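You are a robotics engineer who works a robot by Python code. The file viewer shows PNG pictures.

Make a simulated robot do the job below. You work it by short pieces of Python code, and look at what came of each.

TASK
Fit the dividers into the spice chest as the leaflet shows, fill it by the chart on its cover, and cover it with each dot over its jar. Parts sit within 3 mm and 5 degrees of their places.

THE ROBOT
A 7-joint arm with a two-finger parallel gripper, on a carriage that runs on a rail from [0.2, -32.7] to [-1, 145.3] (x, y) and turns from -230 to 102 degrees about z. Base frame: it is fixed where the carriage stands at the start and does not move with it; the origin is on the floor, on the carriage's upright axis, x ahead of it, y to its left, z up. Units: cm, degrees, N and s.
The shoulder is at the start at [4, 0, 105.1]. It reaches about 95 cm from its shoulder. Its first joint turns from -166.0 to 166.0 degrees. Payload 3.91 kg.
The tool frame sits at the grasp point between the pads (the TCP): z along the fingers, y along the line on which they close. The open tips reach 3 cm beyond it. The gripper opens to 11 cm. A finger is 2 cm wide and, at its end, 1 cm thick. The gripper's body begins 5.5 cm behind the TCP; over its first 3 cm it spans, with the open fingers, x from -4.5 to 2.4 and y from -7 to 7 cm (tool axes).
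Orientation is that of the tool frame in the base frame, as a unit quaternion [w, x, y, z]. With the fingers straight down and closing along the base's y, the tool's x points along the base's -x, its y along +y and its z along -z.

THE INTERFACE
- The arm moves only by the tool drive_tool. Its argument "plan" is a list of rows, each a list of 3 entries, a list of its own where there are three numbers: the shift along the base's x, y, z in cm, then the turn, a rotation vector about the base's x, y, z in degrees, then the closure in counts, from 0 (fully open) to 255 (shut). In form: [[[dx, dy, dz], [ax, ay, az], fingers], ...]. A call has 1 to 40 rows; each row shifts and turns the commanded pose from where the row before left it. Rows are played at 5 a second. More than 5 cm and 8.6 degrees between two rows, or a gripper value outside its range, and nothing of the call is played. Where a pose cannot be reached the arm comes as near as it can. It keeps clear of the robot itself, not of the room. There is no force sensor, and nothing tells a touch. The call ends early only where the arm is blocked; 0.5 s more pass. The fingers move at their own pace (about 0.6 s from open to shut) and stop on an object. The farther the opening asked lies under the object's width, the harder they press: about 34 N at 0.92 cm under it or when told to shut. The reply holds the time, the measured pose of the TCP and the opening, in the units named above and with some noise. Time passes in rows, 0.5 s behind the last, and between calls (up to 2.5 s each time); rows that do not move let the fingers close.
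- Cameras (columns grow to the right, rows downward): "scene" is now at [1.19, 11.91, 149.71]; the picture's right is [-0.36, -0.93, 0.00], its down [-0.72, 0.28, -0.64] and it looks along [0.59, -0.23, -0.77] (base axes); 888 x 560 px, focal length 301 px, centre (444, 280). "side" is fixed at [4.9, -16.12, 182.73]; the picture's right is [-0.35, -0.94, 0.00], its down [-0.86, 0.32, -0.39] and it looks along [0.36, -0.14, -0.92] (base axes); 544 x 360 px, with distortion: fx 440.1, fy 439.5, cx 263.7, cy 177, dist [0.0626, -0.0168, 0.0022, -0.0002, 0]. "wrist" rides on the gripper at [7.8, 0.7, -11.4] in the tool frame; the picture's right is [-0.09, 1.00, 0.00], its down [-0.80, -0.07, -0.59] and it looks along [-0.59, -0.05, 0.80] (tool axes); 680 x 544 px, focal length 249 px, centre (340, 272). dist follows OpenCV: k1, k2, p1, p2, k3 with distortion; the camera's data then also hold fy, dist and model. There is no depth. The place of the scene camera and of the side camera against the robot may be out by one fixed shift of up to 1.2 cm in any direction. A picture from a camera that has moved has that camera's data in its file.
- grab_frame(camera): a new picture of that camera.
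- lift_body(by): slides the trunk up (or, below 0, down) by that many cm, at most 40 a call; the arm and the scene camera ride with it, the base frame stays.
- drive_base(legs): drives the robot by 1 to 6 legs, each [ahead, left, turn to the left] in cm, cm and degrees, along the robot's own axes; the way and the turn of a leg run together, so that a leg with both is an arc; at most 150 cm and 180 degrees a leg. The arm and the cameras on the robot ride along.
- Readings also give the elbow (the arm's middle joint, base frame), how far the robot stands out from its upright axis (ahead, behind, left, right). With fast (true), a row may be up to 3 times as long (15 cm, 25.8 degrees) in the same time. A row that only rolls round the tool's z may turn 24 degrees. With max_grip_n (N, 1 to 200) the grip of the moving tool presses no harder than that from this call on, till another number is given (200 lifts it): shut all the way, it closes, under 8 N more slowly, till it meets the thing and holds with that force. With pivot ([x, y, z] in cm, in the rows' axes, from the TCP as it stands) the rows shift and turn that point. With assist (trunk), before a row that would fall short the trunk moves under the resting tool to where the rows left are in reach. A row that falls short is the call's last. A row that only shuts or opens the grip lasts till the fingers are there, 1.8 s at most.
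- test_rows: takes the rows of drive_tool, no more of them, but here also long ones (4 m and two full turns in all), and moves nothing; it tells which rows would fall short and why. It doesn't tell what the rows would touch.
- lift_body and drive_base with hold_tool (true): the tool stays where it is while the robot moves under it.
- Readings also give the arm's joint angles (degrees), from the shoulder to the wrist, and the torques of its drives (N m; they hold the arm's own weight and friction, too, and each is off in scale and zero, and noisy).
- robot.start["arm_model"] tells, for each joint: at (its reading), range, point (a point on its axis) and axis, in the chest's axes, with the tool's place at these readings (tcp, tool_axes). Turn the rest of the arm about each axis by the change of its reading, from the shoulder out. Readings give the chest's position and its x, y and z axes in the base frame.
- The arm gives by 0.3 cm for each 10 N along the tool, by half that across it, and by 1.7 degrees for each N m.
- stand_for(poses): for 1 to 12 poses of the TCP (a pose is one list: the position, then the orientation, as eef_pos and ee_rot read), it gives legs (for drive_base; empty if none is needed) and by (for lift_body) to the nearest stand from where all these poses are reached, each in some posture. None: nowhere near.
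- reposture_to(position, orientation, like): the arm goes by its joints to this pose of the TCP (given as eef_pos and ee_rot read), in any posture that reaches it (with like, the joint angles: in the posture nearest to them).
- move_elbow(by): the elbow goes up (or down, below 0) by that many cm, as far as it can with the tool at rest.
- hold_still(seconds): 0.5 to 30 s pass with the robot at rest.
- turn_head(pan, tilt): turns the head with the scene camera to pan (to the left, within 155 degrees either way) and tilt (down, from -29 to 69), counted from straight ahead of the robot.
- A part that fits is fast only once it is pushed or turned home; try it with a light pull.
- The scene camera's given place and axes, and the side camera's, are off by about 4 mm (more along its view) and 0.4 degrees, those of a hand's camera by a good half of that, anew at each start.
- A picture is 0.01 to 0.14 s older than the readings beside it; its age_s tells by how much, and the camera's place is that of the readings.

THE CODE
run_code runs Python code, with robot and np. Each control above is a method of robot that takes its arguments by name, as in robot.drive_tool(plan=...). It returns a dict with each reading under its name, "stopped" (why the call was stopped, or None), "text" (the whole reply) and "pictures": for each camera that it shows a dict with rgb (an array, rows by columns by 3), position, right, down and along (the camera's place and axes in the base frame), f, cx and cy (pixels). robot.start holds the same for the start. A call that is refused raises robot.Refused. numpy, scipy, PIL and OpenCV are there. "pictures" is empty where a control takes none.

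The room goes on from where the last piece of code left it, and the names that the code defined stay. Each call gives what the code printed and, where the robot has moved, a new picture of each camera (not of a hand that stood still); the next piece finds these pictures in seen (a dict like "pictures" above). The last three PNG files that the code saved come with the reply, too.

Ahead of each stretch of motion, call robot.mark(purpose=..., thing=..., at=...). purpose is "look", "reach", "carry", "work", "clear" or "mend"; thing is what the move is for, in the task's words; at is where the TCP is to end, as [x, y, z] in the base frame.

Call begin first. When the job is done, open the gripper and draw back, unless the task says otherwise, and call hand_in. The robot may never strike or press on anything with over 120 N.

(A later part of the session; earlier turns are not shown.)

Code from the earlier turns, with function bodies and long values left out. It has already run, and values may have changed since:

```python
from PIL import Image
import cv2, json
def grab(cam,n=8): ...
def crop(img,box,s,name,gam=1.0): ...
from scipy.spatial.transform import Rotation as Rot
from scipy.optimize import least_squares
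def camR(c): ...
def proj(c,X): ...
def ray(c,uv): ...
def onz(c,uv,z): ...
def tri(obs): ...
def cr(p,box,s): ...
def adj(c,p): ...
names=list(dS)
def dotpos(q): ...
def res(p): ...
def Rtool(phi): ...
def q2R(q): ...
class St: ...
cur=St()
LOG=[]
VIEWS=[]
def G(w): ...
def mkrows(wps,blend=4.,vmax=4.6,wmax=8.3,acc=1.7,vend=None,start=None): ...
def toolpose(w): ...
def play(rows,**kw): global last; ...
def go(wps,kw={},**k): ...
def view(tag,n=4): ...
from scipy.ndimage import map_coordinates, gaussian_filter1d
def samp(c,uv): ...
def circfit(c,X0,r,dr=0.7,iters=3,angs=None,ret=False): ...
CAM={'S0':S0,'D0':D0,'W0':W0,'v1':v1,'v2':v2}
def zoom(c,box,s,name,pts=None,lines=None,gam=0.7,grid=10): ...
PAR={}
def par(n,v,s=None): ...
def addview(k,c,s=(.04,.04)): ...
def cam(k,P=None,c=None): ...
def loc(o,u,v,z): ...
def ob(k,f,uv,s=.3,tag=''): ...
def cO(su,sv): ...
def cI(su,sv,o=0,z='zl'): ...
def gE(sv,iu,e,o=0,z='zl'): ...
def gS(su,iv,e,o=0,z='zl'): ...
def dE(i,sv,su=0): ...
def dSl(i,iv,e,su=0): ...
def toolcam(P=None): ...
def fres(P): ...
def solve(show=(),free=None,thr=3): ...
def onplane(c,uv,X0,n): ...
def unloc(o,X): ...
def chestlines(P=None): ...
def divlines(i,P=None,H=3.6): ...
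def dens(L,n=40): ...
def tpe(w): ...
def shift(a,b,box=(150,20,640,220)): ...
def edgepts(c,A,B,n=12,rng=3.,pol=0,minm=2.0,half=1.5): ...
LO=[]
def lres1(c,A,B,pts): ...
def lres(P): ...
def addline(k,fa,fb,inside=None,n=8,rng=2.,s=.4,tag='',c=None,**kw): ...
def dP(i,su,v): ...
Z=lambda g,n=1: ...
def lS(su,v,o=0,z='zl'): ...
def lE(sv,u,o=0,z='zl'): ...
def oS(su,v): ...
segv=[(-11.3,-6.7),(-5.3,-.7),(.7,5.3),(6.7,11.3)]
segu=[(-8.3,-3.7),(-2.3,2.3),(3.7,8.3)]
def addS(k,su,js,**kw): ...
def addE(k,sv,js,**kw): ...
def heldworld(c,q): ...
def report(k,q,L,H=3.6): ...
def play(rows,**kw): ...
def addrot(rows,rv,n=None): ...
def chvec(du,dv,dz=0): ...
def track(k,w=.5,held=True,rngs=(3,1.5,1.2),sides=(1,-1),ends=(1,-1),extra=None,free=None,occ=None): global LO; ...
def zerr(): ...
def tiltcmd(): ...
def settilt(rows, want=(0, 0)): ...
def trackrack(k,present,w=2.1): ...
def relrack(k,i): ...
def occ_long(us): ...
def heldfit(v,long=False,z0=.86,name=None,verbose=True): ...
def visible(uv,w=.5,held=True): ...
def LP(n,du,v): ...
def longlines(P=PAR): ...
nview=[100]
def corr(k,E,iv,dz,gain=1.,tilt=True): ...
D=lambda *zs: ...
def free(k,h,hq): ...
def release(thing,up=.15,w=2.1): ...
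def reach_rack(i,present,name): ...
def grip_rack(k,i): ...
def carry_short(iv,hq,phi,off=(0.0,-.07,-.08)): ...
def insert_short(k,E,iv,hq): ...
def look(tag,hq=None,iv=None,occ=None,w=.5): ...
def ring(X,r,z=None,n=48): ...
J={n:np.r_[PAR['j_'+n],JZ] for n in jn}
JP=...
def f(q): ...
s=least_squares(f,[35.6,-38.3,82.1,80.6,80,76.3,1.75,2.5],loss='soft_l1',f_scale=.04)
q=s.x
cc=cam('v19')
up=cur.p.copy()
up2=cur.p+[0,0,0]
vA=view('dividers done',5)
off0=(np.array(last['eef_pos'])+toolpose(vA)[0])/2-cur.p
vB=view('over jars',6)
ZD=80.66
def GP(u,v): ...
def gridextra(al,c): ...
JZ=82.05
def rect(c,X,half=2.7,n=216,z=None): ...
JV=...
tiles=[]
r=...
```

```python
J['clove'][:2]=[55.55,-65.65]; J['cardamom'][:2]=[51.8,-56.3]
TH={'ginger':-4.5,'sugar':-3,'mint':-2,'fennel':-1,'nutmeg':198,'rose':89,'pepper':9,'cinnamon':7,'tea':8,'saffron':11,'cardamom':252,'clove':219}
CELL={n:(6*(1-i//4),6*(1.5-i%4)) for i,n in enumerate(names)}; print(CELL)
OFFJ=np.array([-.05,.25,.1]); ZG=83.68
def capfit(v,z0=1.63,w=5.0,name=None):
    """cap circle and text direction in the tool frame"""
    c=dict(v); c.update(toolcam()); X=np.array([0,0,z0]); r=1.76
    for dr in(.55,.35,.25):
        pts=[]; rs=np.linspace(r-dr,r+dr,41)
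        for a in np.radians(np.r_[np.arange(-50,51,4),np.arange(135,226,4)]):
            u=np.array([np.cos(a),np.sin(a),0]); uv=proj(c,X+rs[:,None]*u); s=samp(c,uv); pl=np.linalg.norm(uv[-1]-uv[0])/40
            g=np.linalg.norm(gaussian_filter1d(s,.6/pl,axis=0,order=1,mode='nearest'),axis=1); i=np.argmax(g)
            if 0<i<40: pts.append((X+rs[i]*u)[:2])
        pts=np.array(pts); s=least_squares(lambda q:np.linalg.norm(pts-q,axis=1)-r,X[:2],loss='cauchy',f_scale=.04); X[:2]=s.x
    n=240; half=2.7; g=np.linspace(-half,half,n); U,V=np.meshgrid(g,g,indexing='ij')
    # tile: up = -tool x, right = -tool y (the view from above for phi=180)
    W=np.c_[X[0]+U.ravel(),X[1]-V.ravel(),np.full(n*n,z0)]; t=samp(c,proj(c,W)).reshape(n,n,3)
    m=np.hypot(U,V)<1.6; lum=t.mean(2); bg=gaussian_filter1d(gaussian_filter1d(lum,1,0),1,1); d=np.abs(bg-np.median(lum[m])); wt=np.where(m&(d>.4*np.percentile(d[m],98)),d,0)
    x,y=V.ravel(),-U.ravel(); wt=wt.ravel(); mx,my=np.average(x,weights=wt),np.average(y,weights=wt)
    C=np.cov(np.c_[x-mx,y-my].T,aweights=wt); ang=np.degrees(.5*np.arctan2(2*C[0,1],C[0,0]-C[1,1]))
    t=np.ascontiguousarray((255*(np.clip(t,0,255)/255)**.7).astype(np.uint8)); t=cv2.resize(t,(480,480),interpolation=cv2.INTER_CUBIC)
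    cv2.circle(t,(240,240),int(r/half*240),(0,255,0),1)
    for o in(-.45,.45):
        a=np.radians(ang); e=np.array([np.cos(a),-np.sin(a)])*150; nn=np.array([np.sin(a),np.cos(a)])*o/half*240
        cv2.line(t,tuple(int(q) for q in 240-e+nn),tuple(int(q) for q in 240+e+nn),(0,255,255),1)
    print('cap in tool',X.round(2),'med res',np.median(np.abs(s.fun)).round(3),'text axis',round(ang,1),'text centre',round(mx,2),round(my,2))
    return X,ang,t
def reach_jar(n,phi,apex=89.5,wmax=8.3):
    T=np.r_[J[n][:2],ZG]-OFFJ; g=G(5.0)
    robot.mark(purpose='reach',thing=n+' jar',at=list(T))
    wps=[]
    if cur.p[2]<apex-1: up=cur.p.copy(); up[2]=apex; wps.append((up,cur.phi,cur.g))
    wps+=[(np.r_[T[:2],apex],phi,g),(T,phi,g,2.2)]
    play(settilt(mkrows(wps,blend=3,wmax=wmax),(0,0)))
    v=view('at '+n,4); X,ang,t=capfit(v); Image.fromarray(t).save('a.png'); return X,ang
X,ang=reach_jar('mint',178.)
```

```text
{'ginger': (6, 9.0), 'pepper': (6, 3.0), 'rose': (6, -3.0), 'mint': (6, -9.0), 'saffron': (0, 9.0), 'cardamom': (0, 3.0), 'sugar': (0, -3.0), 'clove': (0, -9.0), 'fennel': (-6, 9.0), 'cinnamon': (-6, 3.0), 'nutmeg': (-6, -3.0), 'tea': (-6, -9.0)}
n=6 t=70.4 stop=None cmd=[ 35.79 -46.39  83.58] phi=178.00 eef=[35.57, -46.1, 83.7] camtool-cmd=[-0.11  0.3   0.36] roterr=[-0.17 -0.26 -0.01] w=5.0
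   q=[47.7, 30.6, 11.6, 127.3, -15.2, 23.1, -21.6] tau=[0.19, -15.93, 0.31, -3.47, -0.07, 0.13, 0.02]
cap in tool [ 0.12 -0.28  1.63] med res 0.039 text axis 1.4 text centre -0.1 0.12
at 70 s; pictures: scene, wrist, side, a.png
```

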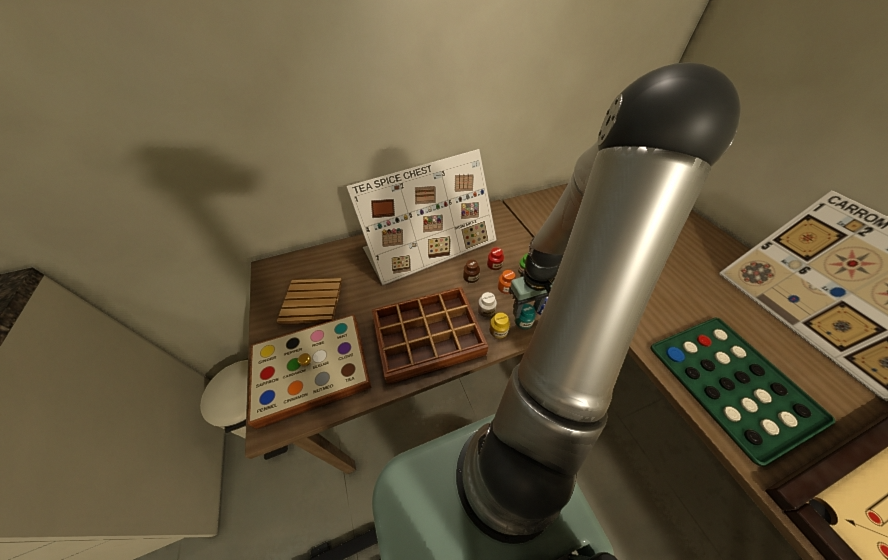

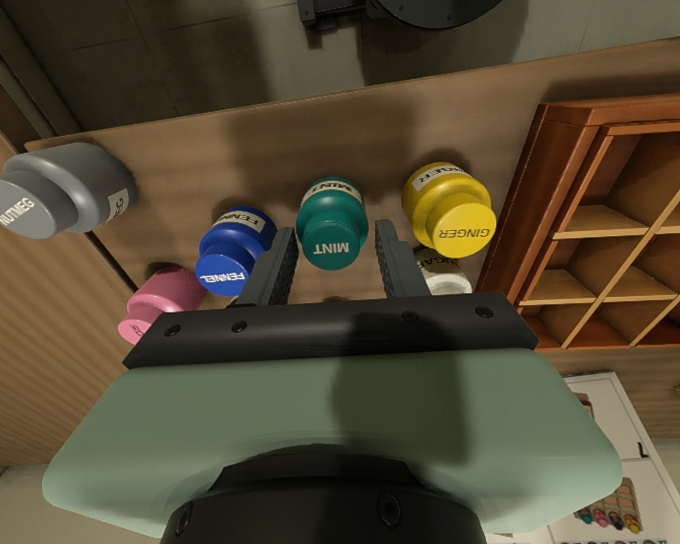

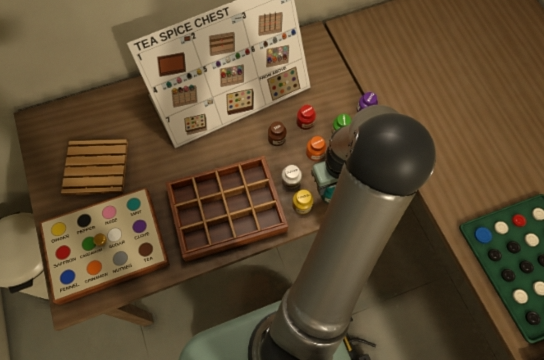

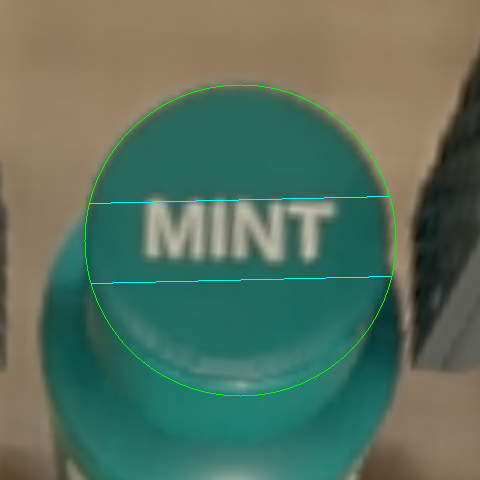

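```python
def capfit(v,z0=1.63,name=None):
    c=dict(v); c.update(toolcam()); X=np.array([0,0,z0]); r=1.75
    for dr in(.55,.35,.25):
        pts=[]; rs=np.linspace(r-dr,r+dr,41)
        for a in np.radians(np.r_[np.arange(-44,45,8),np.arange(128,233,3)]):
            u=np.array([np.cos(a),np.sin(a),0]); uv=proj(c,X+rs[:,None]*u); s=samp(c,uv); pl=np.linalg.norm(uv[-1]-uv[0])/40
            g=np.linalg.norm(gaussian_filter1d(s,.6/pl,axis=0,order=1,mode='nearest'),axis=1); i=np.argmax(g)
            if 0<i<40: pts.append((X+rs[i]*u)[:2])
        pts=np.array(pts); s=least_squares(lambda q:np.linalg.norm(pts-q,axis=1)-r,X[:2],loss='cauchy',f_scale=.04); X[:2]=s.x
    n=240; half=2.7; g=np.linspace(-half,half,n); U,V=np.meshgrid(g,g,indexing='ij')
    W=np.c_[X[0]+U.ravel(),X[1]-V.ravel(),np.full(n*n,z0)]; t=samp(c,proj(c,W)).reshape(n,n,3)
    m=np.hypot(U,V)<1.55; lum=t.mean(2); d=np.abs(lum-np.median(lum[m])); wt=np.where(m&(d>.3*np.percentile(d[m],98)),d,0).ravel()
    x,y=V.ravel(),-U.ravel(); mx,my=np.average(x,weights=wt),np.average(y,weights=wt); sel=wt>0
    def sc(a):
        a=np.radians(a); h=np.histogram(-x[sel]*np.sin(a)+y[sel]*np.cos(a),np.linspace(-2,2,401),weights=wt[sel])[0]; return (gaussian_filter1d(h,7)**2).sum()
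    A=np.arange(-90,90,.5); ang=A[np.argmax([sc(a) for a in A])]
    def sc2(a):
        a=np.radians(a); h=np.histogram(-x[sel]*np.sin(a)+y[sel]*np.cos(a),np.linspace(-2,2,401),weights=wt[sel])[0]; return (gaussian_filter1d(h,5,order=1)**2).sum()
    A=ang+np.arange(-6,6.1,.25); ang=A[np.argmax([sc2(a) for a in A])]
    t=np.ascontiguousarray((255*(np.clip(t,0,255)/255)**.7).astype(np.uint8)); t=cv2.resize(t,(400,400),interpolation=cv2.INTER_CUBIC)
    cv2.circle(t,(200,200),int(r/half*200),(0,255,0),1)
    for o in(-.45,.45):
        a=np.radians(ang); e=np.array([np.cos(a),-np.sin(a)])*125; nn=np.array([np.sin(a),np.cos(a)])*o/half*200
        cv2.line(t,tuple(int(q) for q in 200-e+nn),tuple(int(q) for q in 200+e+nn),(0,255,255),1)
    print('cap in tool',X.round(2),'med res',np.median(np.abs(s.fun)).round(3),'text axis',round(ang,1),'text centre',round(mx,2),round(my,2))
    return X,ang,t
def toolz(): return (LOG[-1][4][2]+LOG[-1][2][2])/2*.7+.3*(cur.p[2]+.15)
TIL=[]
def grip_jar(n):
    z=toolz(); X,ang,t=capfit(VIEWS[-1],z-JZ); TIL.append(t)
    d=Rtool(cur.phi)@np.array([X[0],X[1],0]); d[2]=np.clip(ZG-z,-.3,.3)
    play([[list(map(float,d)),[0,0,0],int(G(4.4))]]+Z(G(2.6)))
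    z0=toolz()*.5+.5*(z+d[2])-JZ
    v=view('gripped '+n,4); X,ang,t=capfit(v,z0); TIL.append(t)
    return X,ang
def text_now(n,ang):
    th=ang+cur.phi-180; return th+180*np.round((TH[n]-th)/180)
OFFC=np.array([-.05,.3,.12])
def carry_jar(n,X,turn,wmax=8.3,apex=93.):
    ch=PAR['chest']; phi=cur.phi+turn; g=cur.g
    T=loc(ch,*CELL[n],0)-Rtool(phi)@np.array([X[0],X[1],0]); T[2]=81.35+5.85+X[2]; T=T-OFFC
    robot.mark(purpose='carry',thing=n+' jar',at=[T[0],T[1],84.5])
    up=cur.p.copy(); up[2]=apex
    rows=mkrows([(up,cur.phi,g),(np.r_[T[:2],apex],phi,g),(T,phi,g,2.2)],blend=[3.5,2.8],wmax=wmax)
    play(settilt(rows,(.1,.1)))
def occ_jars(placed,heldX=None):
    def f(c,pts):
        ok=np.ones(len(pts),bool); Ps=[(loc(PAR['chest'],*CELL[n],0),77.05) for n in placed]
        if heldX is not None: q=c['tp']+c['tR']@heldX; Ps.append((q,q[2]-5.85))
        for q,zb in Ps:
            for r,za,zc in[(2.5,max(zb,80.5),zb+4.0),(1.8,zb+4,zb+5.85)]:
                if zc<=za: continue
                hull=cv2.convexHull(proj(c,np.vstack([ring(q,r,za,20),ring(q,r,zc,20)])).astype(np.float32))
                ok&=np.array([cv2.pointPolygonTest(hull,(float(p[0]),float(p[1])),True)<-3 for p in pts])
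        return ok
    return f
import io,contextlib
def locate(tag,X,w=3.5,show=True):
    nview[0]+=1; k=f'v{nview[0]}'; v=view(tag,4); addview(k,v,(.15,.15)); PAR[k][:3]=[0,.1,0]
    with contextlib.redirect_stdout(io.StringIO()) as o: track(k,w=w,held=False,rngs=(5,3,1.5),extra=gridextra,occ=occ_jars(PLACED,X))
    c=cam(k); L=[l for l in LO if l[0]==k]; r=np.concatenate([lres1(c,l[1](PAR),l[2](PAR),l[3]) for l in L])
    print(o.getvalue().split('\n')[0],'n',len(r),'inl',(np.abs(r)<.7).mean().round(2),'tool-cmd',(c['tp']-cur.p).round(2))
    return k,c,(np.abs(r)<.7).mean()
def jar_err(n,c,X):
    top=c['tp']+c['tR']@X; bot=top+c['tR']@[0,0,5.85]
    e=unloc(PAR['chest'],[top,bot])-np.r_[CELL[n],0]; print('top/bottom vs cell',e.round(2).tolist()); return e
def gridlines():
    return [[GP(u+s,-12)(PAR),GP(u+s,12)(PAR)] for u in(-3,3) for s in(-.25,.25)]+[[GP(-9,v+s)(PAR),GP(9,v+s)(PAR)] for v in(-6,0,6) for s in(-.25,.25)]+chestlines()[1:2]
PLACED=[]
X,ang=grip_jar('mint'); th=text_now('mint',ang); print('text yaw',th)
carry_jar('mint',X,PAR['chest'][2]-th)
k,c,q=locate('above cell',X); X2,a2,t=capfit(CAM[k],X[2]); TIL.append(t); e=jar_err('mint',c,X2)
top=c['tp']+c['tR']@X2
zoom(c,(140,0,640,320),2.5,'a.png',lines=gridlines()+[ring(top,1.75),ring(top,2.47,top[2]-2.12),ring(top,2.47,top[2]-5.85)]); Image.fromarray(np.hstack(TIL[-3:])).save('b.png')
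```

```text
cap in tool [ 0.04 -0.26  1.74] med res 0.011 text axis -0.5 text centre -0.06 0.08
n=2 t=71.1 stop=None cmd=[ 35.74 -46.64  83.47] phi=178.00 eef=[35.62, -46.24, 83.82] camtool-cmd=[-0.05  0.35  0.33] roterr=[-0.29 -0.16 -0.06] w=3.43
   q=[47.8, 30.7, 11.5, 127.2, -15.4, 23.0, -21.7] tau=[-0.47, -15.68, 0.79, -3.17, -0.02, 0.06, 0.13]
cap in tool [ 0.02 -0.01  1.67] med res 0.011 text axis -0.5 text centre -0.06 0.0
text yaw -2.5
n=10 t=73.5 stop=None cmd=[ 46.66 -29.7   88.75] phi=177.10 eef=[46.61, -29.26, 88.9] camtool-cmd=[-0.05  0.2   0.28] roterr=[-0.06 -0.22 -0.22] w=3.43
   q=[26.2, 27.4, 19.0, 120.7, -15.5, 34.0, 6.9] tau=[0.1, -15.91, 0.96, -4.8, -0.01, 0.13, 0.01]
v114 [-0.031  0.257 -0.118  0.302 -0.061  0.073] sd [0.016 0.013 0.023 0.075 0.09  0.029] n 193 inl 0.97 tool-cmd [-0.09  0.46  0.16]
cap in tool [ 0.02 -0.    1.67] med res 0.012 text axis -0.5 text centre -0.02 0.04
top/bottom vs cell [[-0.04, 0.17, 87.24], [-0.01, 0.19, 81.39]]
at 73 s; pictures: scene, wrist, side, a.png, b.png
```

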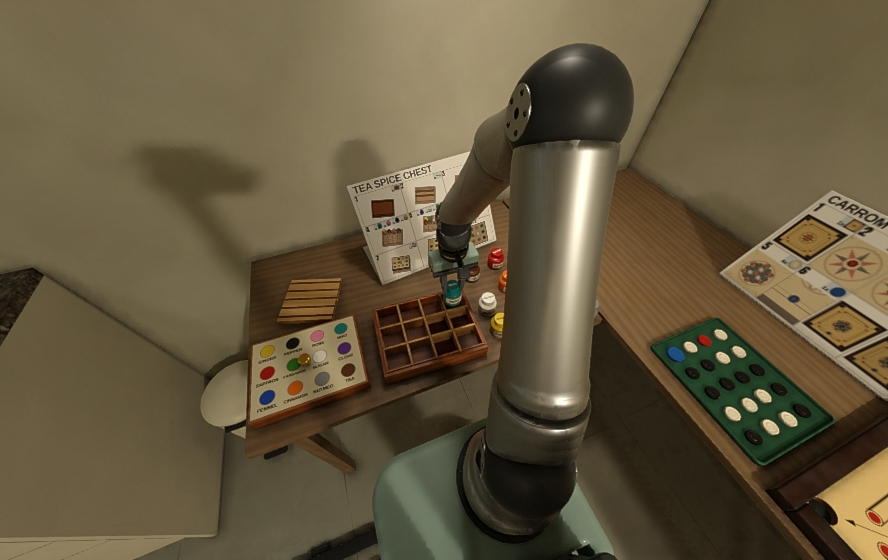

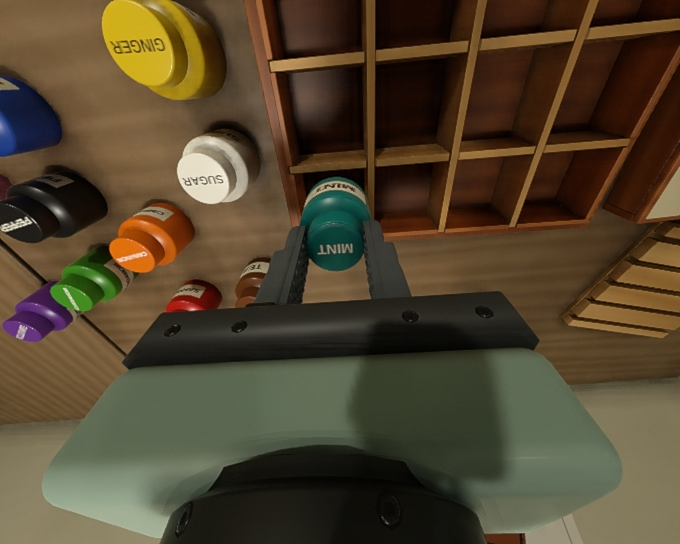

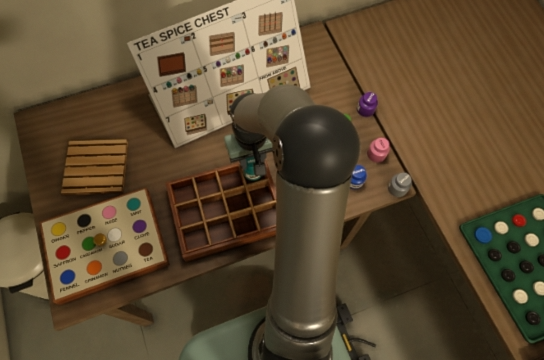

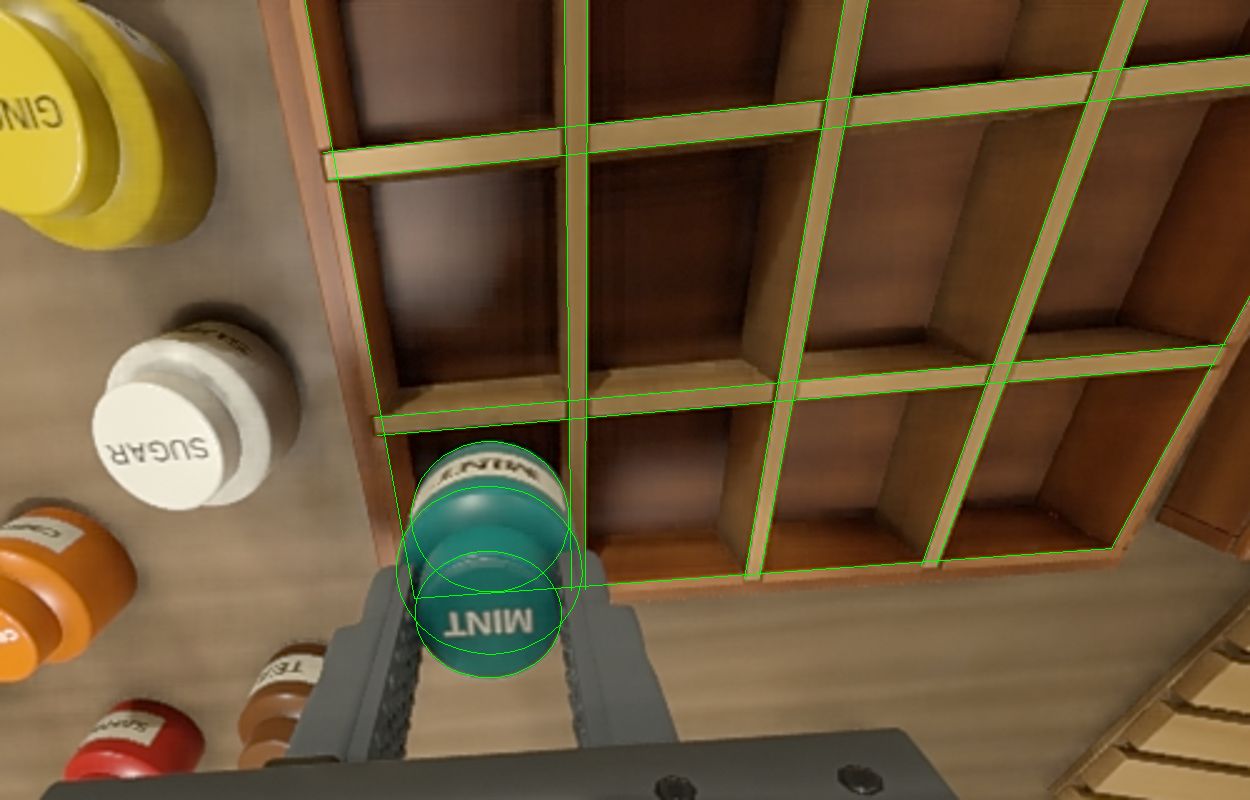

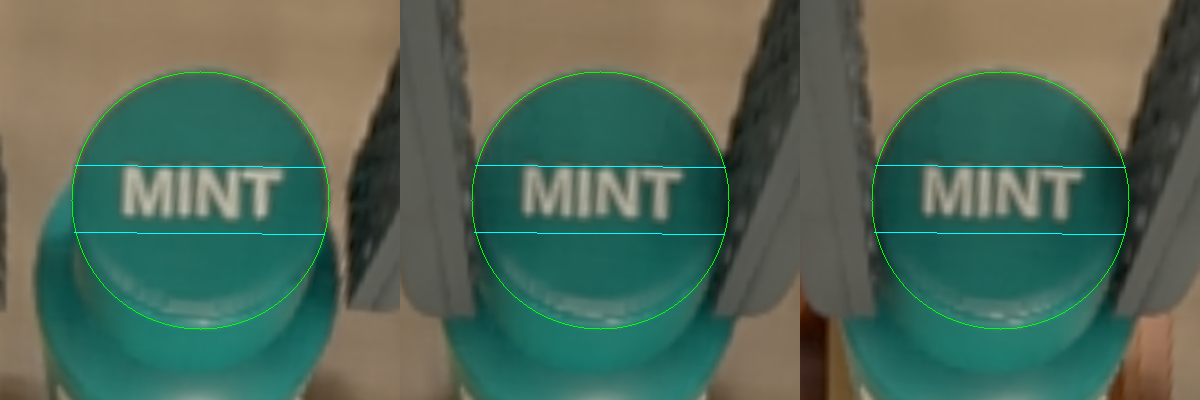

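```python
def lower_jar(n,e,X):
    g=cur.g; d=chvec(-e[1,0],-e[1,1],-.3); dz=e[1,2]-77.05-.3+.03
    play([[list(map(float,d)),[0,0,0],g]]+[[[0,0,-float(dz*f)],[0,0,0],g] for f in(.15,.25,.27,.2,.13)])
    k,c,q=locate('down '+n,X); X2,a2,t=capfit(CAM[k],X[2]); TIL.append(t); e=jar_err(n,c,X2)
    print('label yaw vs chest',round(((a2+cur.phi-PAR['chest'][2])+90)%180-90,1))
    return e,k,X2
e,k,X2=lower_jar('mint',e,X2)
```

```text
n=6 t=74.9 stop=None cmd=[ 46.66 -29.89  84.38] phi=177.10 eef=[46.53, -29.58, 84.82] camtool-cmd=[-0.05  0.3   0.38] roterr=[-0.24 -0.28 -0.21] w=3.43
   q=[23.6, 32.6, 15.8, 121.1, -18.4, 28.3, 9.2] tau=[0.12, -13.49, 0.4, -3.44, -0.1, -0.1, 0.03]
v115 [-0.089  0.209  0.005  0.128 -0.199  0.028] sd [0.01  0.009 0.019 0.073 0.1   0.027] n 164 inl 0.98 tool-cmd [-0.14  0.51  0.39]
cap in tool [0.02 0.   1.67] med res 0.014 text axis -0.5 text centre -0.02 0.06
top/bottom vs cell [[-0.08, 0.02, 83.1], [-0.03, 0.01, 77.25]]
label yaw vs chest 0.0
at 75 s; pictures: scene, wrist, side
```

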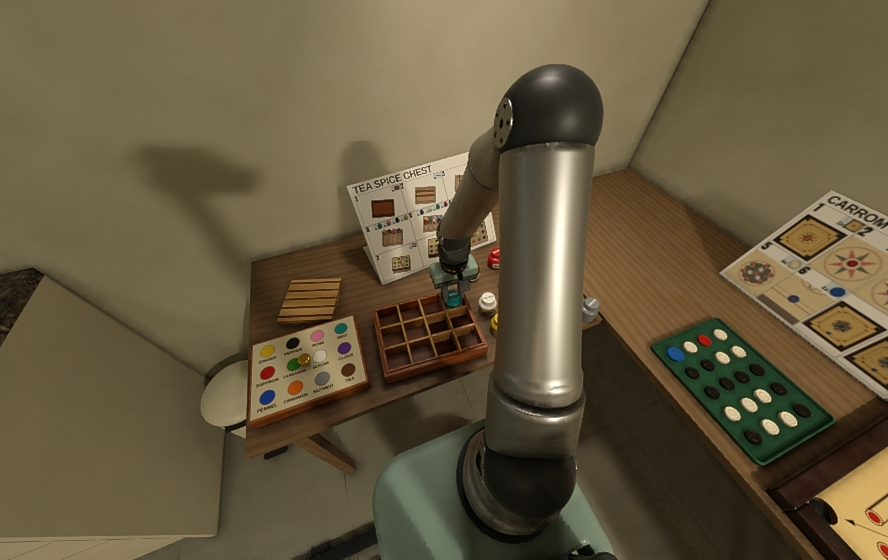

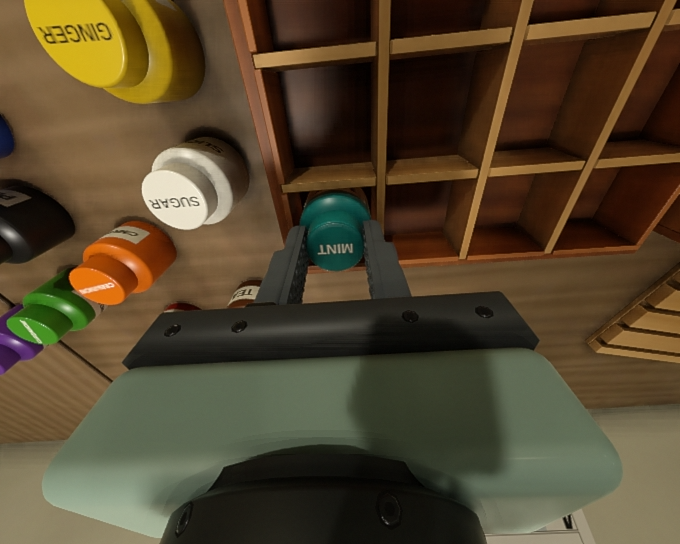

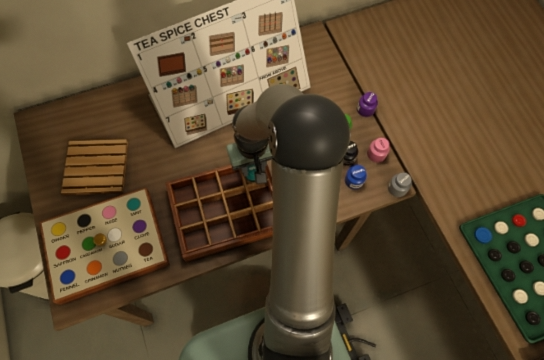

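```python
HJ=6.0; OFFJ=np.array([-.1,.48,.22]); OFFC=np.array([-.1,.48,.16]); RES={}
def release_jar(n,X):
    robot.mark(purpose='clear',thing=n+' jar',at=[cur.p[0],cur.p[1],89.])
    play([[[0,0,.1],[0,0,0],int(G(4.7))]]+Z(G(4.7)))
    k,c,q=locate('released '+n,X,w=4.7); X2,a2,t=capfit(CAM[k],c['tp'][2]-83.08); TIL.append(t)
    top=c['tp']+c['tR']@X2; e=unloc(PAR['chest'],top)[0,:2]-CELL[n]; yaw=((a2+cur.phi-PAR['chest'][2])+90)%180-90
    RES[n]=(e.round(2),round(yaw,1)); print('RELEASED',n,RES[n]); PLACED.append(n)
def jar_err(n,c,X):
    top=c['tp']+c['tR']@X; bot=top+c['tR']@[0,0,HJ]
    e=unloc(PAR['chest'],[top,bot])-np.r_[CELL[n],0]; print('top/bottom vs cell',e.round(2).tolist()); return e
def lower_jar(n,e,X):
    g=cur.g; m=e.mean(0); d=chvec(-m[0],-m[1],-.25); dz=e[0,2]-83.08-.25+.04
    play([[list(map(float,d)),[0,0,0],g]]+[[[0,0,-float(dz*f)],[0,0,0],g] for f in(.15,.25,.27,.2,.13)])
    k,c,q=locate('down '+n,X); X2,a2,t=capfit(CAM[k],X[2]); e=jar_err(n,c,X2)
    return e,k,X2
def carry_jar(n,X,turn,wmax=8.3,apex=93.):
    ch=PAR['chest']; phi=cur.phi+turn; g=cur.g
    T=loc(ch,*CELL[n],0)-Rtool(phi)@np.array([X[0],X[1],0]); T[2]=81.45+HJ+X[2]; T=T-OFFC
    robot.mark(purpose='carry',thing=n+' jar',at=[T[0],T[1],84.6])
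    up=cur.p.copy(); up[2]=apex
    rows=mkrows([(up,cur.phi+turn*.12,g),(np.r_[T[:2],apex],phi,g),(T,phi,g,2.2)],blend=[3.5,2.8],wmax=wmax)
    play(settilt(rows,(.1,.3)))
def reach_jar(n,phi,apex=89.5,wmax=8.3):
    T=np.r_[J[n][:2],ZG]-OFFJ; g=G(5.0)
    robot.mark(purpose='reach',thing=n+' jar',at=list(T))
    up=cur.p.copy(); up[2]=apex
    wps=[(up,cur.phi,cur.g),(np.r_[T[:2],apex],phi,g),(T,phi,g,2.2)]
    play(settilt(mkrows(wps,blend=2.8,wmax=wmax),(.1,.25)))
    v=view('at '+n,4); X,ang,t=capfit(v,toolz()-JZ); Image.fromarray(t).save('c.png'); return X,ang
release_jar('mint',X2)
X,ang=reach_jar('rose',245.)
```

```text
n=2 t=75.8 stop=None cmd=[ 46.66 -29.89  84.48] phi=177.10 eef=[46.52, -29.48, 84.55] camtool-cmd=[0.04 0.34 0.2 ] roterr=[-0.15 -0.13 -0.19] w=4.74
   q=[23.6, 32.8, 15.7, 121.1, -18.4, 28.2, 9.2] tau=[0.41, -16.07, 1.12, -3.59, -0.05, 0.09, -0.01]
v116 [-0.159  0.161 -0.04   0.033 -0.245  0.002] sd [0.01  0.008 0.019 0.07  0.098 0.029] n 163 inl 0.96 tool-cmd [-0.12  0.5   0.16]
cap in tool [0.   0.04 1.56] med res 0.015 text axis -0.5 text centre -0.04 0.1
RELEASED mint (array([-0.05,  0.04]), np.float64(0.0))
n=13 t=78.9 stop=None cmd=[ 42.14 -62.91  83.46] phi=245.00 eef=[42.07, -62.52, 83.65] camtool-cmd=[-0.06  0.48  0.3 ] roterr=[ 0.26 -0.01 -0.1 ] w=4.95
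   q=[68.2, 49.3, 30.1, 95.0, -32.3, 44.9, -88.3] tau=[0.17, -21.1, 3.55, -4.46, 0.02, -0.01, 0.04]
cap in tool [ 0.32 -0.02  1.63] med res 0.013 text axis 25.2 text centre -0.35 0.44
at 79 s; pictures: scene, wrist, side, c.png
```

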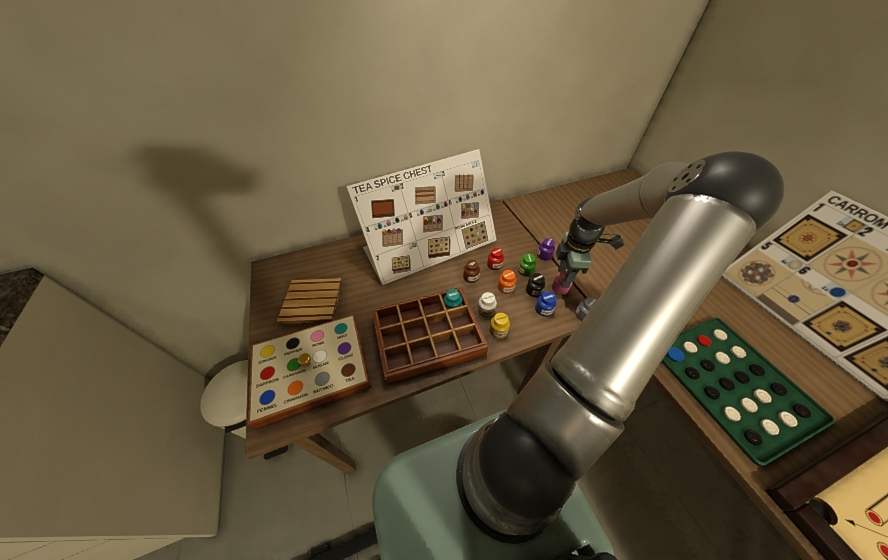

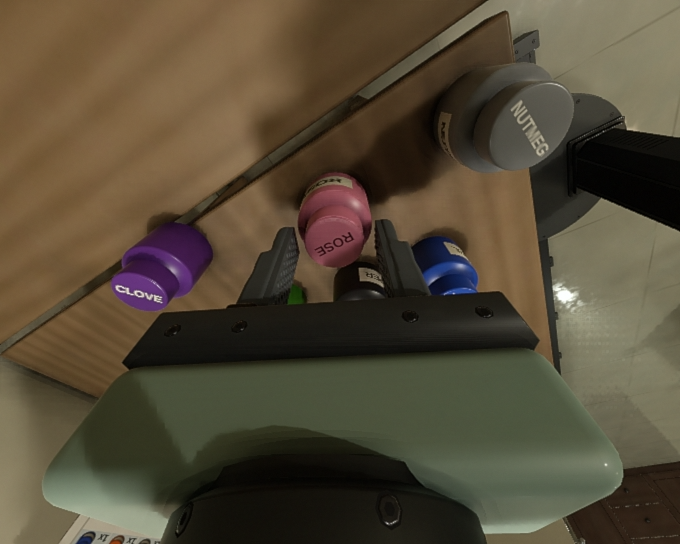

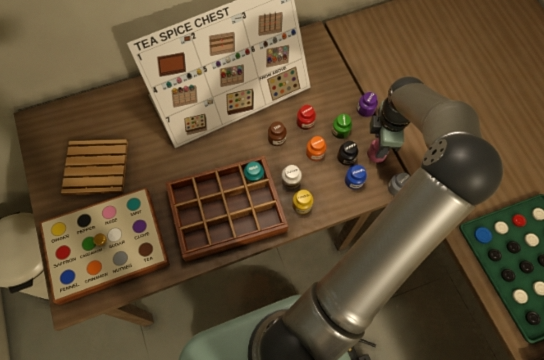

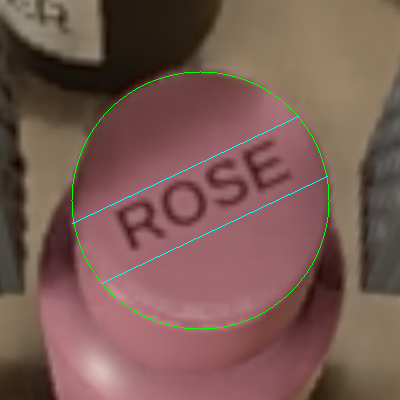

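```python
import inspect
from scipy.ndimage import median_filter
_capfit=capfit
def textang(v,X):
    c=dict(v); c.update(toolcam()); n=120; half=2.0; g=np.linspace(-half,half,n); U,V=np.meshgrid(g,g,indexing='ij')
    W=np.c_[X[0]+U.ravel(),X[1]-V.ravel(),np.full(n*n,X[2])]; lum=samp(c,proj(c,W)).reshape(n,n,3).mean(2)
    m=np.hypot(U,V)<1.55; gy,gx=np.gradient(cv2.GaussianBlur(lum,(0,0),1.2)); d=np.hypot(gx,gy); wt=np.where(m&(d>.3*np.percentile(d[m],97)),d,0).ravel()
    x,y=V.ravel(),-U.ravel(); sel=wt>0
    def sc(a,s,o):
        a=np.radians(a); h=np.histogram(-x[sel]*np.sin(a)+y[sel]*np.cos(a),np.linspace(-2,2,401),weights=wt[sel])[0]; return (gaussian_filter1d(h,s,order=o)**2).sum()
    A=np.arange(-90,90,1.); ang=A[np.argmax([sc(a,10,0) for a in A])]
    A=ang+np.arange(-7,7.1,.25); return A[np.argmax([sc(a,6,1) for a in A])]
def capfit(v,z0=1.63):
    with contextlib.redirect_stdout(io.StringIO()) as o: X,a0,t=_capfit(v,z0)
    a=textang(v,X); print(o.getvalue().split('text centre')[0],'| by edges',a)
    e=np.array([np.cos(np.radians(a)),-np.sin(np.radians(a))])*125; nn=np.array([np.sin(np.radians(a)),np.cos(np.radians(a))])*45
    cv2.line(t,tuple(int(q) for q in 200-e+nn),tuple(int(q) for q in 200+e+nn),(255,0,0),1)
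    return X,(a+a0)/2 if abs(a-a0)<2.5 else a,t
def do_place(n,wmax=8.3):
    X,ang=grip_jar(n); th=text_now(n,ang); turn=(PAR['chest'][2]-th+180)%360-180; print('text yaw',round(th,1),'turn',round(turn,1))
    if not(3.25<last['width']<3.6 and abs(X[0])<.4 and abs(th-TH[n])<8): print('CHECK grip'); return False
    carry_jar(n,X,turn,wmax)
    k,c,q=locate('above cell',X); X2,a2,t=capfit(CAM[k],X[2]); e=jar_err(n,c,X2); top=c['tp']+c['tR']@X2
    zoom(c,(90,0,590,320),2.,'a.png',lines=gridlines()+[ring(top,1.75),ring(top,2.47,top[2]-2.12),ring(top,2.47,top[2]-HJ)])
    if q<.85 or np.abs(X2-X).max()>.12 or np.abs(e[:,:2]).max()>.5: print('CHECK hover'); return False
    e,k,X2=lower_jar(n,e,X2)
    if abs(e[0,2]-83.08)>.2 or np.abs(e[:,:2]).max()>.22: print('CHECK down'); return False
    release_jar(n,X2); Image.fromarray(np.hstack(TIL[-3:])).save('b.png'); return True
if do_place('rose'): X,ang=reach_jar('pepper',180.)
```

```text
cap in tool [ 0.32 -0.02  1.63] med res 0.013 text axis 25.2  | by edges 24.5
n=2 t=79.5 stop=None cmd=[ 42.02 -63.21  83.46] phi=245.00 eef=[41.82, -62.85, 83.58] camtool-cmd=[-0.16  0.35  0.22] roterr=[0.28 0.09 0.12] w=3.42
   q=[68.5, 49.4, 30.1, 94.6, -32.3, 45.2, -88.8] tau=[0.35, -20.52, 3.68, -5.15, 0.02, 0.06, 0.01]
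cap in tool [0.15 0.04 1.6 ] med res 0.019 text axis -53.0  | by edges 24.0
text yaw 89.0 turn -92.4
n=15 t=83.0 stop=None cmd=[ 47.15 -24.    88.89] phi=152.60 eef=[46.94, -23.6, 89.14] camtool-cmd=[-0.15  0.23  0.3 ] roterr=[0.05 0.36 0.12] w=3.42
   q=[17.5, 27.0, 17.6, 120.8, -13.9, 34.5, 37.2] tau=[0.65, -15.81, 1.13, -4.66, 0.05, 0.09, -0.04]
v117 [-0.102  0.132 -0.08   0.172 -0.089 -0.004] sd [0.017 0.016 0.014 0.08  0.1   0.027] n 189 inl 0.95 tool-cmd [-0.25  0.37  0.22]
cap in tool [0.17 0.02 1.6 ] med res 0.011 text axis 22.5  | by edges 24.25
top/bottom vs cell [[-0.18, -0.14, 87.51], [-0.21, -0.11, 81.51]]
n=6 t=84.5 stop=None cmd=[ 47.35 -23.89  84.42] phi=152.60 eef=[47.22, -23.45, 84.63] camtool-cmd=[-0.09  0.25  0.39] roterr=[0.06 0.16 0.05] w=3.42
   q=[14.6, 32.6, 14.6, 120.7, -16.4, 28.7, 39.6] tau=[-0.17, -15.37, 0.81, -2.89, -0.01, 0.14, 0.0]
v118 [-0.015  0.231 -0.05   0.047  0.07   0.021] sd [0.008 0.008 0.01  0.058 0.073 0.022] n 169 inl 0.95 tool-cmd [-0.11  0.48  0.34]
cap in tool [ 0.16 -0.02  1.6 ] med res 0.026 text axis 23.0  | by edges 24.25
top/bottom vs cell [[0.14, 0.07, 83.15], [0.12, 0.08, 77.15]]
n=2 t=85.2 stop=None cmd=[ 47.35 -23.89  84.52] phi=152.60 eef=[47.21, -23.44, 84.62] camtool-cmd=[-0.1   0.25  0.28] roterr=[0.05 0.04 0.04] w=4.75
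   q=[14.6, 32.6, 14.6, 120.8, -16.5, 28.5, 39.7] tau=[0.01, -16.48, 1.04, -4.34, 0.0, 0.15, 0.01]
v119 [-0.028  0.234 -0.058  0.045 -0.004  0.015] sd [0.008 0.008 0.01  0.058 0.073 0.022] n 165 inl 0.96 tool-cmd [-0.13  0.49  0.22]
cap in tool [ 0.1  -0.02  1.66] med res 0.039 text axis 24.8  | by edges 24.5
RELEASED rose (array([0.18, 0.06]), np.float64(0.6))
n=12 t=88.0 stop=None cmd=[ 44.11 -55.06  83.46] phi=180.00 eef=[44.06, -54.85, 83.41] camtool-cmd=[-0.02  0.3  -0.01] roterr=[-0.05  0.05 -0.04] w=4.92
   q=[54.4, 43.0, 19.6, 103.5, -22.3, 37.3, -21.7] tau=[0.01, -20.15, 1.74, -4.69, -0.06, 0.0, 0.08]
cap in tool [ 0.11 -0.17  1.44] med res 0.024 text axis 7.5  | by edges 7.5
at 88 s; pictures: scene, wrist, side, a.png, b.png, c.png
```

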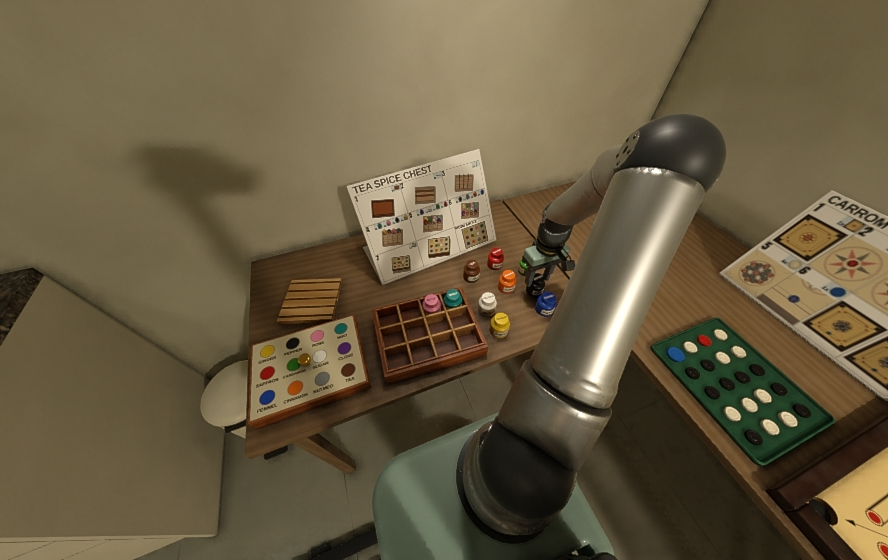

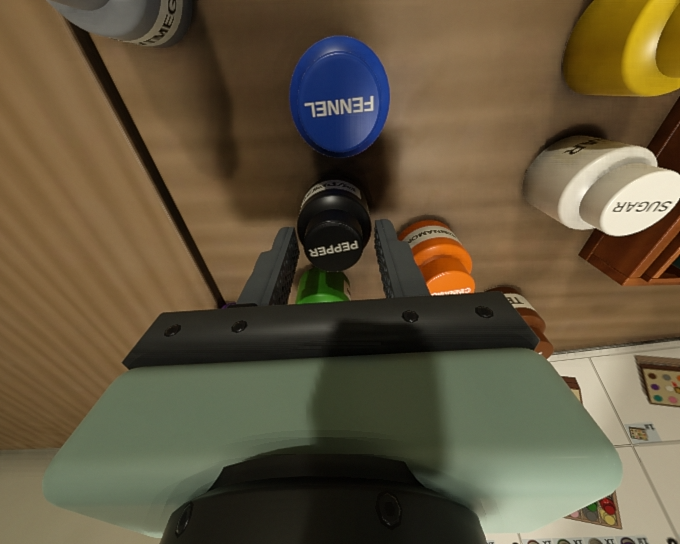

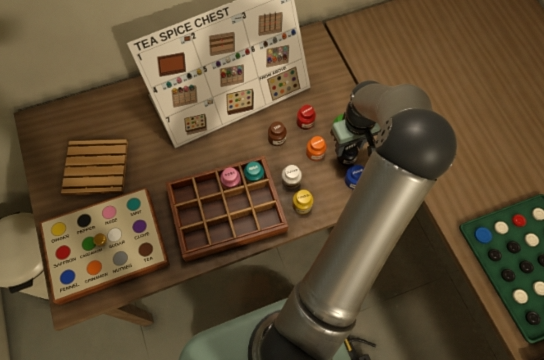

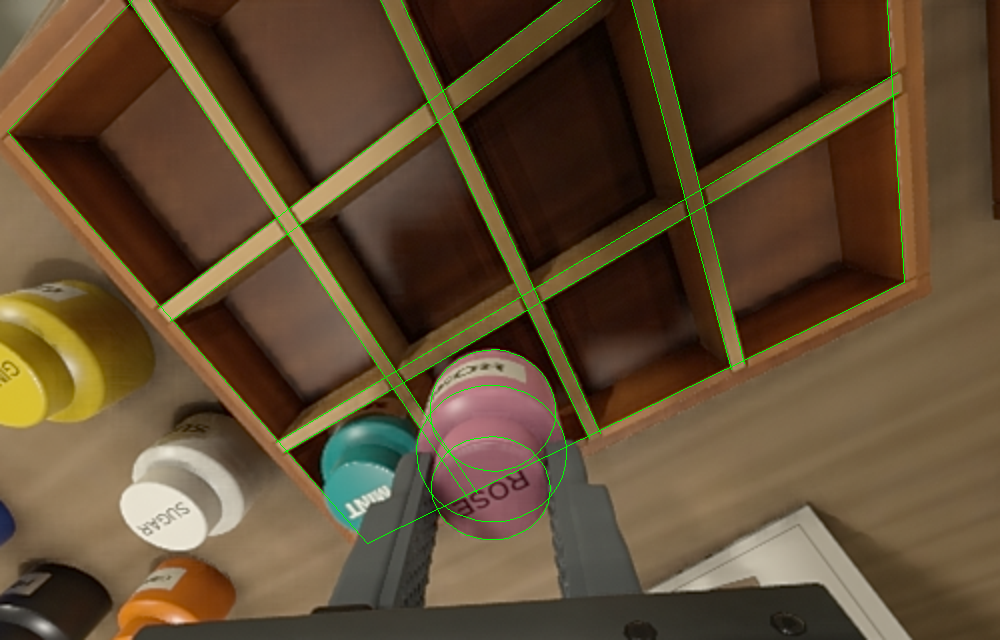

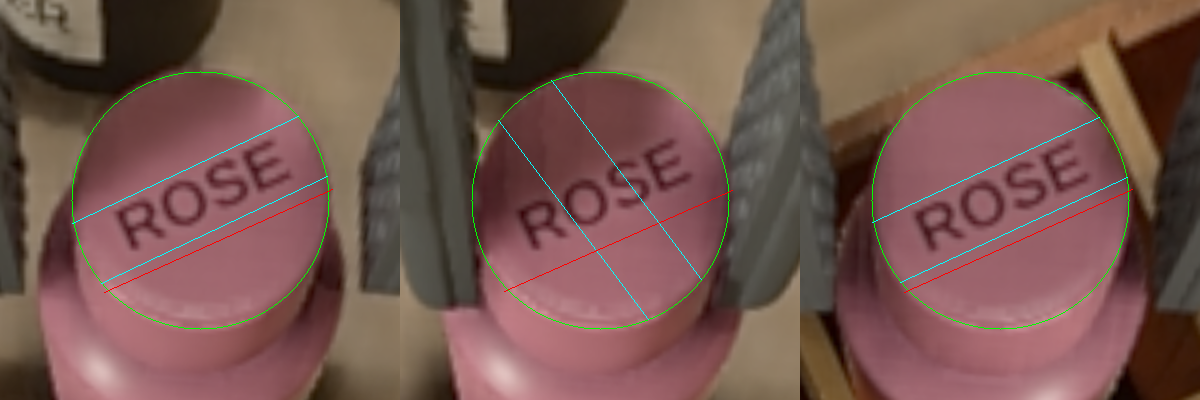

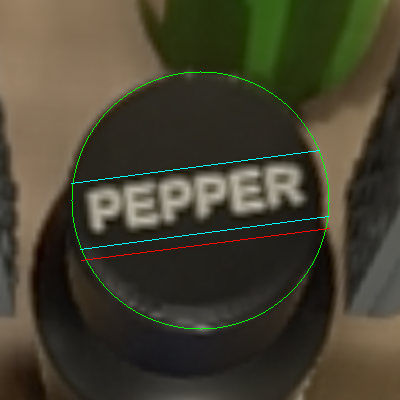

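```python
OFFC=np.array([-.12,.49,.18]); OFFJ=np.array([-.08,.6,.15])
def lower_jar(n,e,X,c):
    g=cur.g; m=e.mean(0); dev=(c['tp']-cur.p-OFFC)[:2]
    d=chvec(-m[0],-m[1],-.25); d[:2]+=.5*dev; dz=e[0,2]-83.08-.25-.45
    play([[list(map(float,d)),[0,0,0],g]]+[[[0,0,-float(dz*f)],[0,0,0],g] for f in(.2,.32,.3,.18)])
    k,c,q=locate('low '+n,X); e=jar_err(n,c,X); m=e.mean(0)
    if q<.85 or e[0,2]>83.9: return e,k,X
    d=chvec(-m[0]*.9,-m[1]*.9,-.2); dz=e[0,2]-83.08-.2+.05
    play([[list(map(float,d)),[0,0,0],g],[[0,0,-float(dz)],[0,0,0],g]])
    k,c,q=locate('down '+n,X); X2,a2,t=capfit(CAM[k],X[2]); e=jar_err(n,c,X2)
    return e,k,X2
def do_place(n,wmax=8.3):
    X,ang=grip_jar(n); th=text_now(n,ang); turn=(PAR['chest'][2]-th+180)%360-180; print('text yaw',round(th,1),'turn',round(turn,1))
    if not(3.25<last['width']<3.6 and abs(X[0])<.4 and abs(th-TH[n])<8): print('CHECK grip'); return False
    carry_jar(n,X,turn,wmax)
    k,c,q=locate('above cell',X); X2,a2,t=capfit(CAM[k],X[2]); e=jar_err(n,c,X2); top=c['tp']+c['tR']@X2
    zoom(c,(90,0,590,320),2.,'a.png',lines=gridlines()+[ring(top,1.75),ring(top,2.47,top[2]-2.12),ring(top,2.47,top[2]-HJ)])
    if q<.85 or np.abs(X2-X).max()>.12 or np.abs(e[:,:2]).max()>.5: print('CHECK hover'); return False
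    e,k,X2=lower_jar(n,e,X2,c)
    if abs(e[0,2]-83.08)>.2 or np.abs(e[:,:2]).max()>.2: print('CHECK down'); return False
    release_jar(n,X2); Image.fromarray(np.hstack(TIL[-3:])).save('b.png'); return True
if do_place('pepper'): X,ang=reach_jar('ginger',172.)
```

```text
cap in tool [ 0.11 -0.17  1.44] med res 0.024 text axis 7.5  | by edges 7.5
n=2 t=88.7 stop=None cmd=[ 44.   -55.23  83.65] phi=180.00 eef=[43.99, -54.98, 83.63] camtool-cmd=[0.02 0.3  0.11] roterr=[-0.11 -0.05  0.02] w=3.45
   q=[54.8, 42.7, 19.7, 103.6, -22.1, 37.5, -22.1] tau=[-0.09, -19.46, 1.93, -5.12, 0.0, 0.15, 0.02]
cap in tool [-0.1  -0.06  1.66] med res 0.031 text axis 7.8  | by edges 7.75
text yaw 7.8 turn -11.1
n=13 t=91.9 stop=None cmd=[ 47.33 -17.83  88.93] phi=168.85 eef=[47.15, -17.45, 89.04] camtool-cmd=[-0.04  0.38  0.22] roterr=[-0.2   0.12  0.08] w=3.46
   q=[14.9, 28.5, 24.7, 120.0, -20.3, 35.8, 35.0] tau=[0.44, -16.15, 1.5, -4.82, 0.01, 0.08, -0.05]
v120 [-0.099  0.089  0.004  0.041  0.056  0.004] sd [0.014 0.014 0.013 0.066 0.084 0.024] n 195 inl 0.95 tool-cmd [-0.14  0.47  0.22]
cap in tool [-0.05 -0.03  1.66] med res 0.011 text axis 8.0  | by edges 7.5
top/bottom vs cell [[-0.07, 0.01, 87.49], [-0.09, -0.01, 81.49]]
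n=5 t=93.3 stop=None cmd=[ 47.4  -17.85  84.97] phi=168.85 eef=[47.33, -17.45, 84.98] camtool-cmd=[0.03 0.3  0.27] roterr=[-0.31  0.14  0.16] w=3.46
   q=[12.1, 33.2, 21.3, 120.3, -23.4, 30.6, 37.5] tau=[-0.12, -16.33, 1.26, -4.24, -0.03, 0.09, 0.07]
v121 [-0.179  0.103 -0.026  0.097 -0.008 -0.017] sd [0.008 0.009 0.01  0.052 0.081 0.024] n 173 inl 0.96 tool-cmd [-0.15  0.41  0.24]
top/bottom vs cell [[-0.0, -0.06, 83.55], [-0.02, -0.09, 77.55]]
n=2 t=93.9 stop=None cmd=[ 47.41 -17.78  84.44] phi=168.85 eef=[47.29, -17.57, 84.55] camtool-cmd=[0.05 0.23 0.16] roterr=[-0.25  0.19  0.14] w=3.46
   q=[11.7, 33.9, 20.8, 120.3, -23.8, 30.0, 37.9] tau=[0.14, -17.07, 1.6, -4.29, -0.09, -0.01, 0.08]
v122 [-0.197  0.109  0.034  0.023  0.04  -0.063] sd [0.007 0.008 0.009 0.049 0.081 0.022] n 172 inl 0.98 tool-cmd [-0.15  0.34  0.19]
cap in tool [-0.05 -0.03  1.66] med res 0.01 text axis 8.0  | by edges 7.75
top/bottom vs cell [[0.01, -0.07, 82.98], [-0.02, -0.09, 76.98]]
n=2 t=94.6 stop=None cmd=[ 47.41 -17.78  84.54] phi=168.85 eef=[47.33, -17.55, 84.55] camtool-cmd=[0.06 0.26 0.27] roterr=[-0.23  0.21 -0.  ] w=4.74
   q=[11.7, 33.7, 20.8, 120.3, -23.7, 30.1, 37.8] tau=[0.54, -16.48, 1.68, -3.82, -0.01, 0.06, 0.03]
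v123 [-0.198  0.078 -0.045  0.02  -0.006  0.088] sd [0.008 0.008 0.01  0.049 0.082 0.025] n 171 inl 0.98 tool-cmd [-0.14  0.34  0.22]
cap in tool [ 0.02 -0.08  1.69] med res 0.023 text axis 7.5  | by edges 7.5
RELEASED pepper (array([-0.07, -0.1 ]), np.float64(-0.2))
n=11 t=97.3 stop=None cmd=[ 35.74 -38.95  83.53] phi=172.00 eef=[35.52, -38.63, 83.54] camtool-cmd=[-0.12  0.32  0.19] roterr=[-0.03  0.03  0.1 ] w=4.98
   q=[43.6, 28.3, 17.2, 134.6, -24.6, 19.9, 2.9] tau=[-0.2, -13.57, 0.55, -2.53, -0.09, -0.02, 0.11]
cap in tool [-0.03  0.11  1.59] med res 0.022 text axis 2.8  | by edges 3.0
at 97 s; pictures: scene, wrist, side, a.png, b.png, c.png
```

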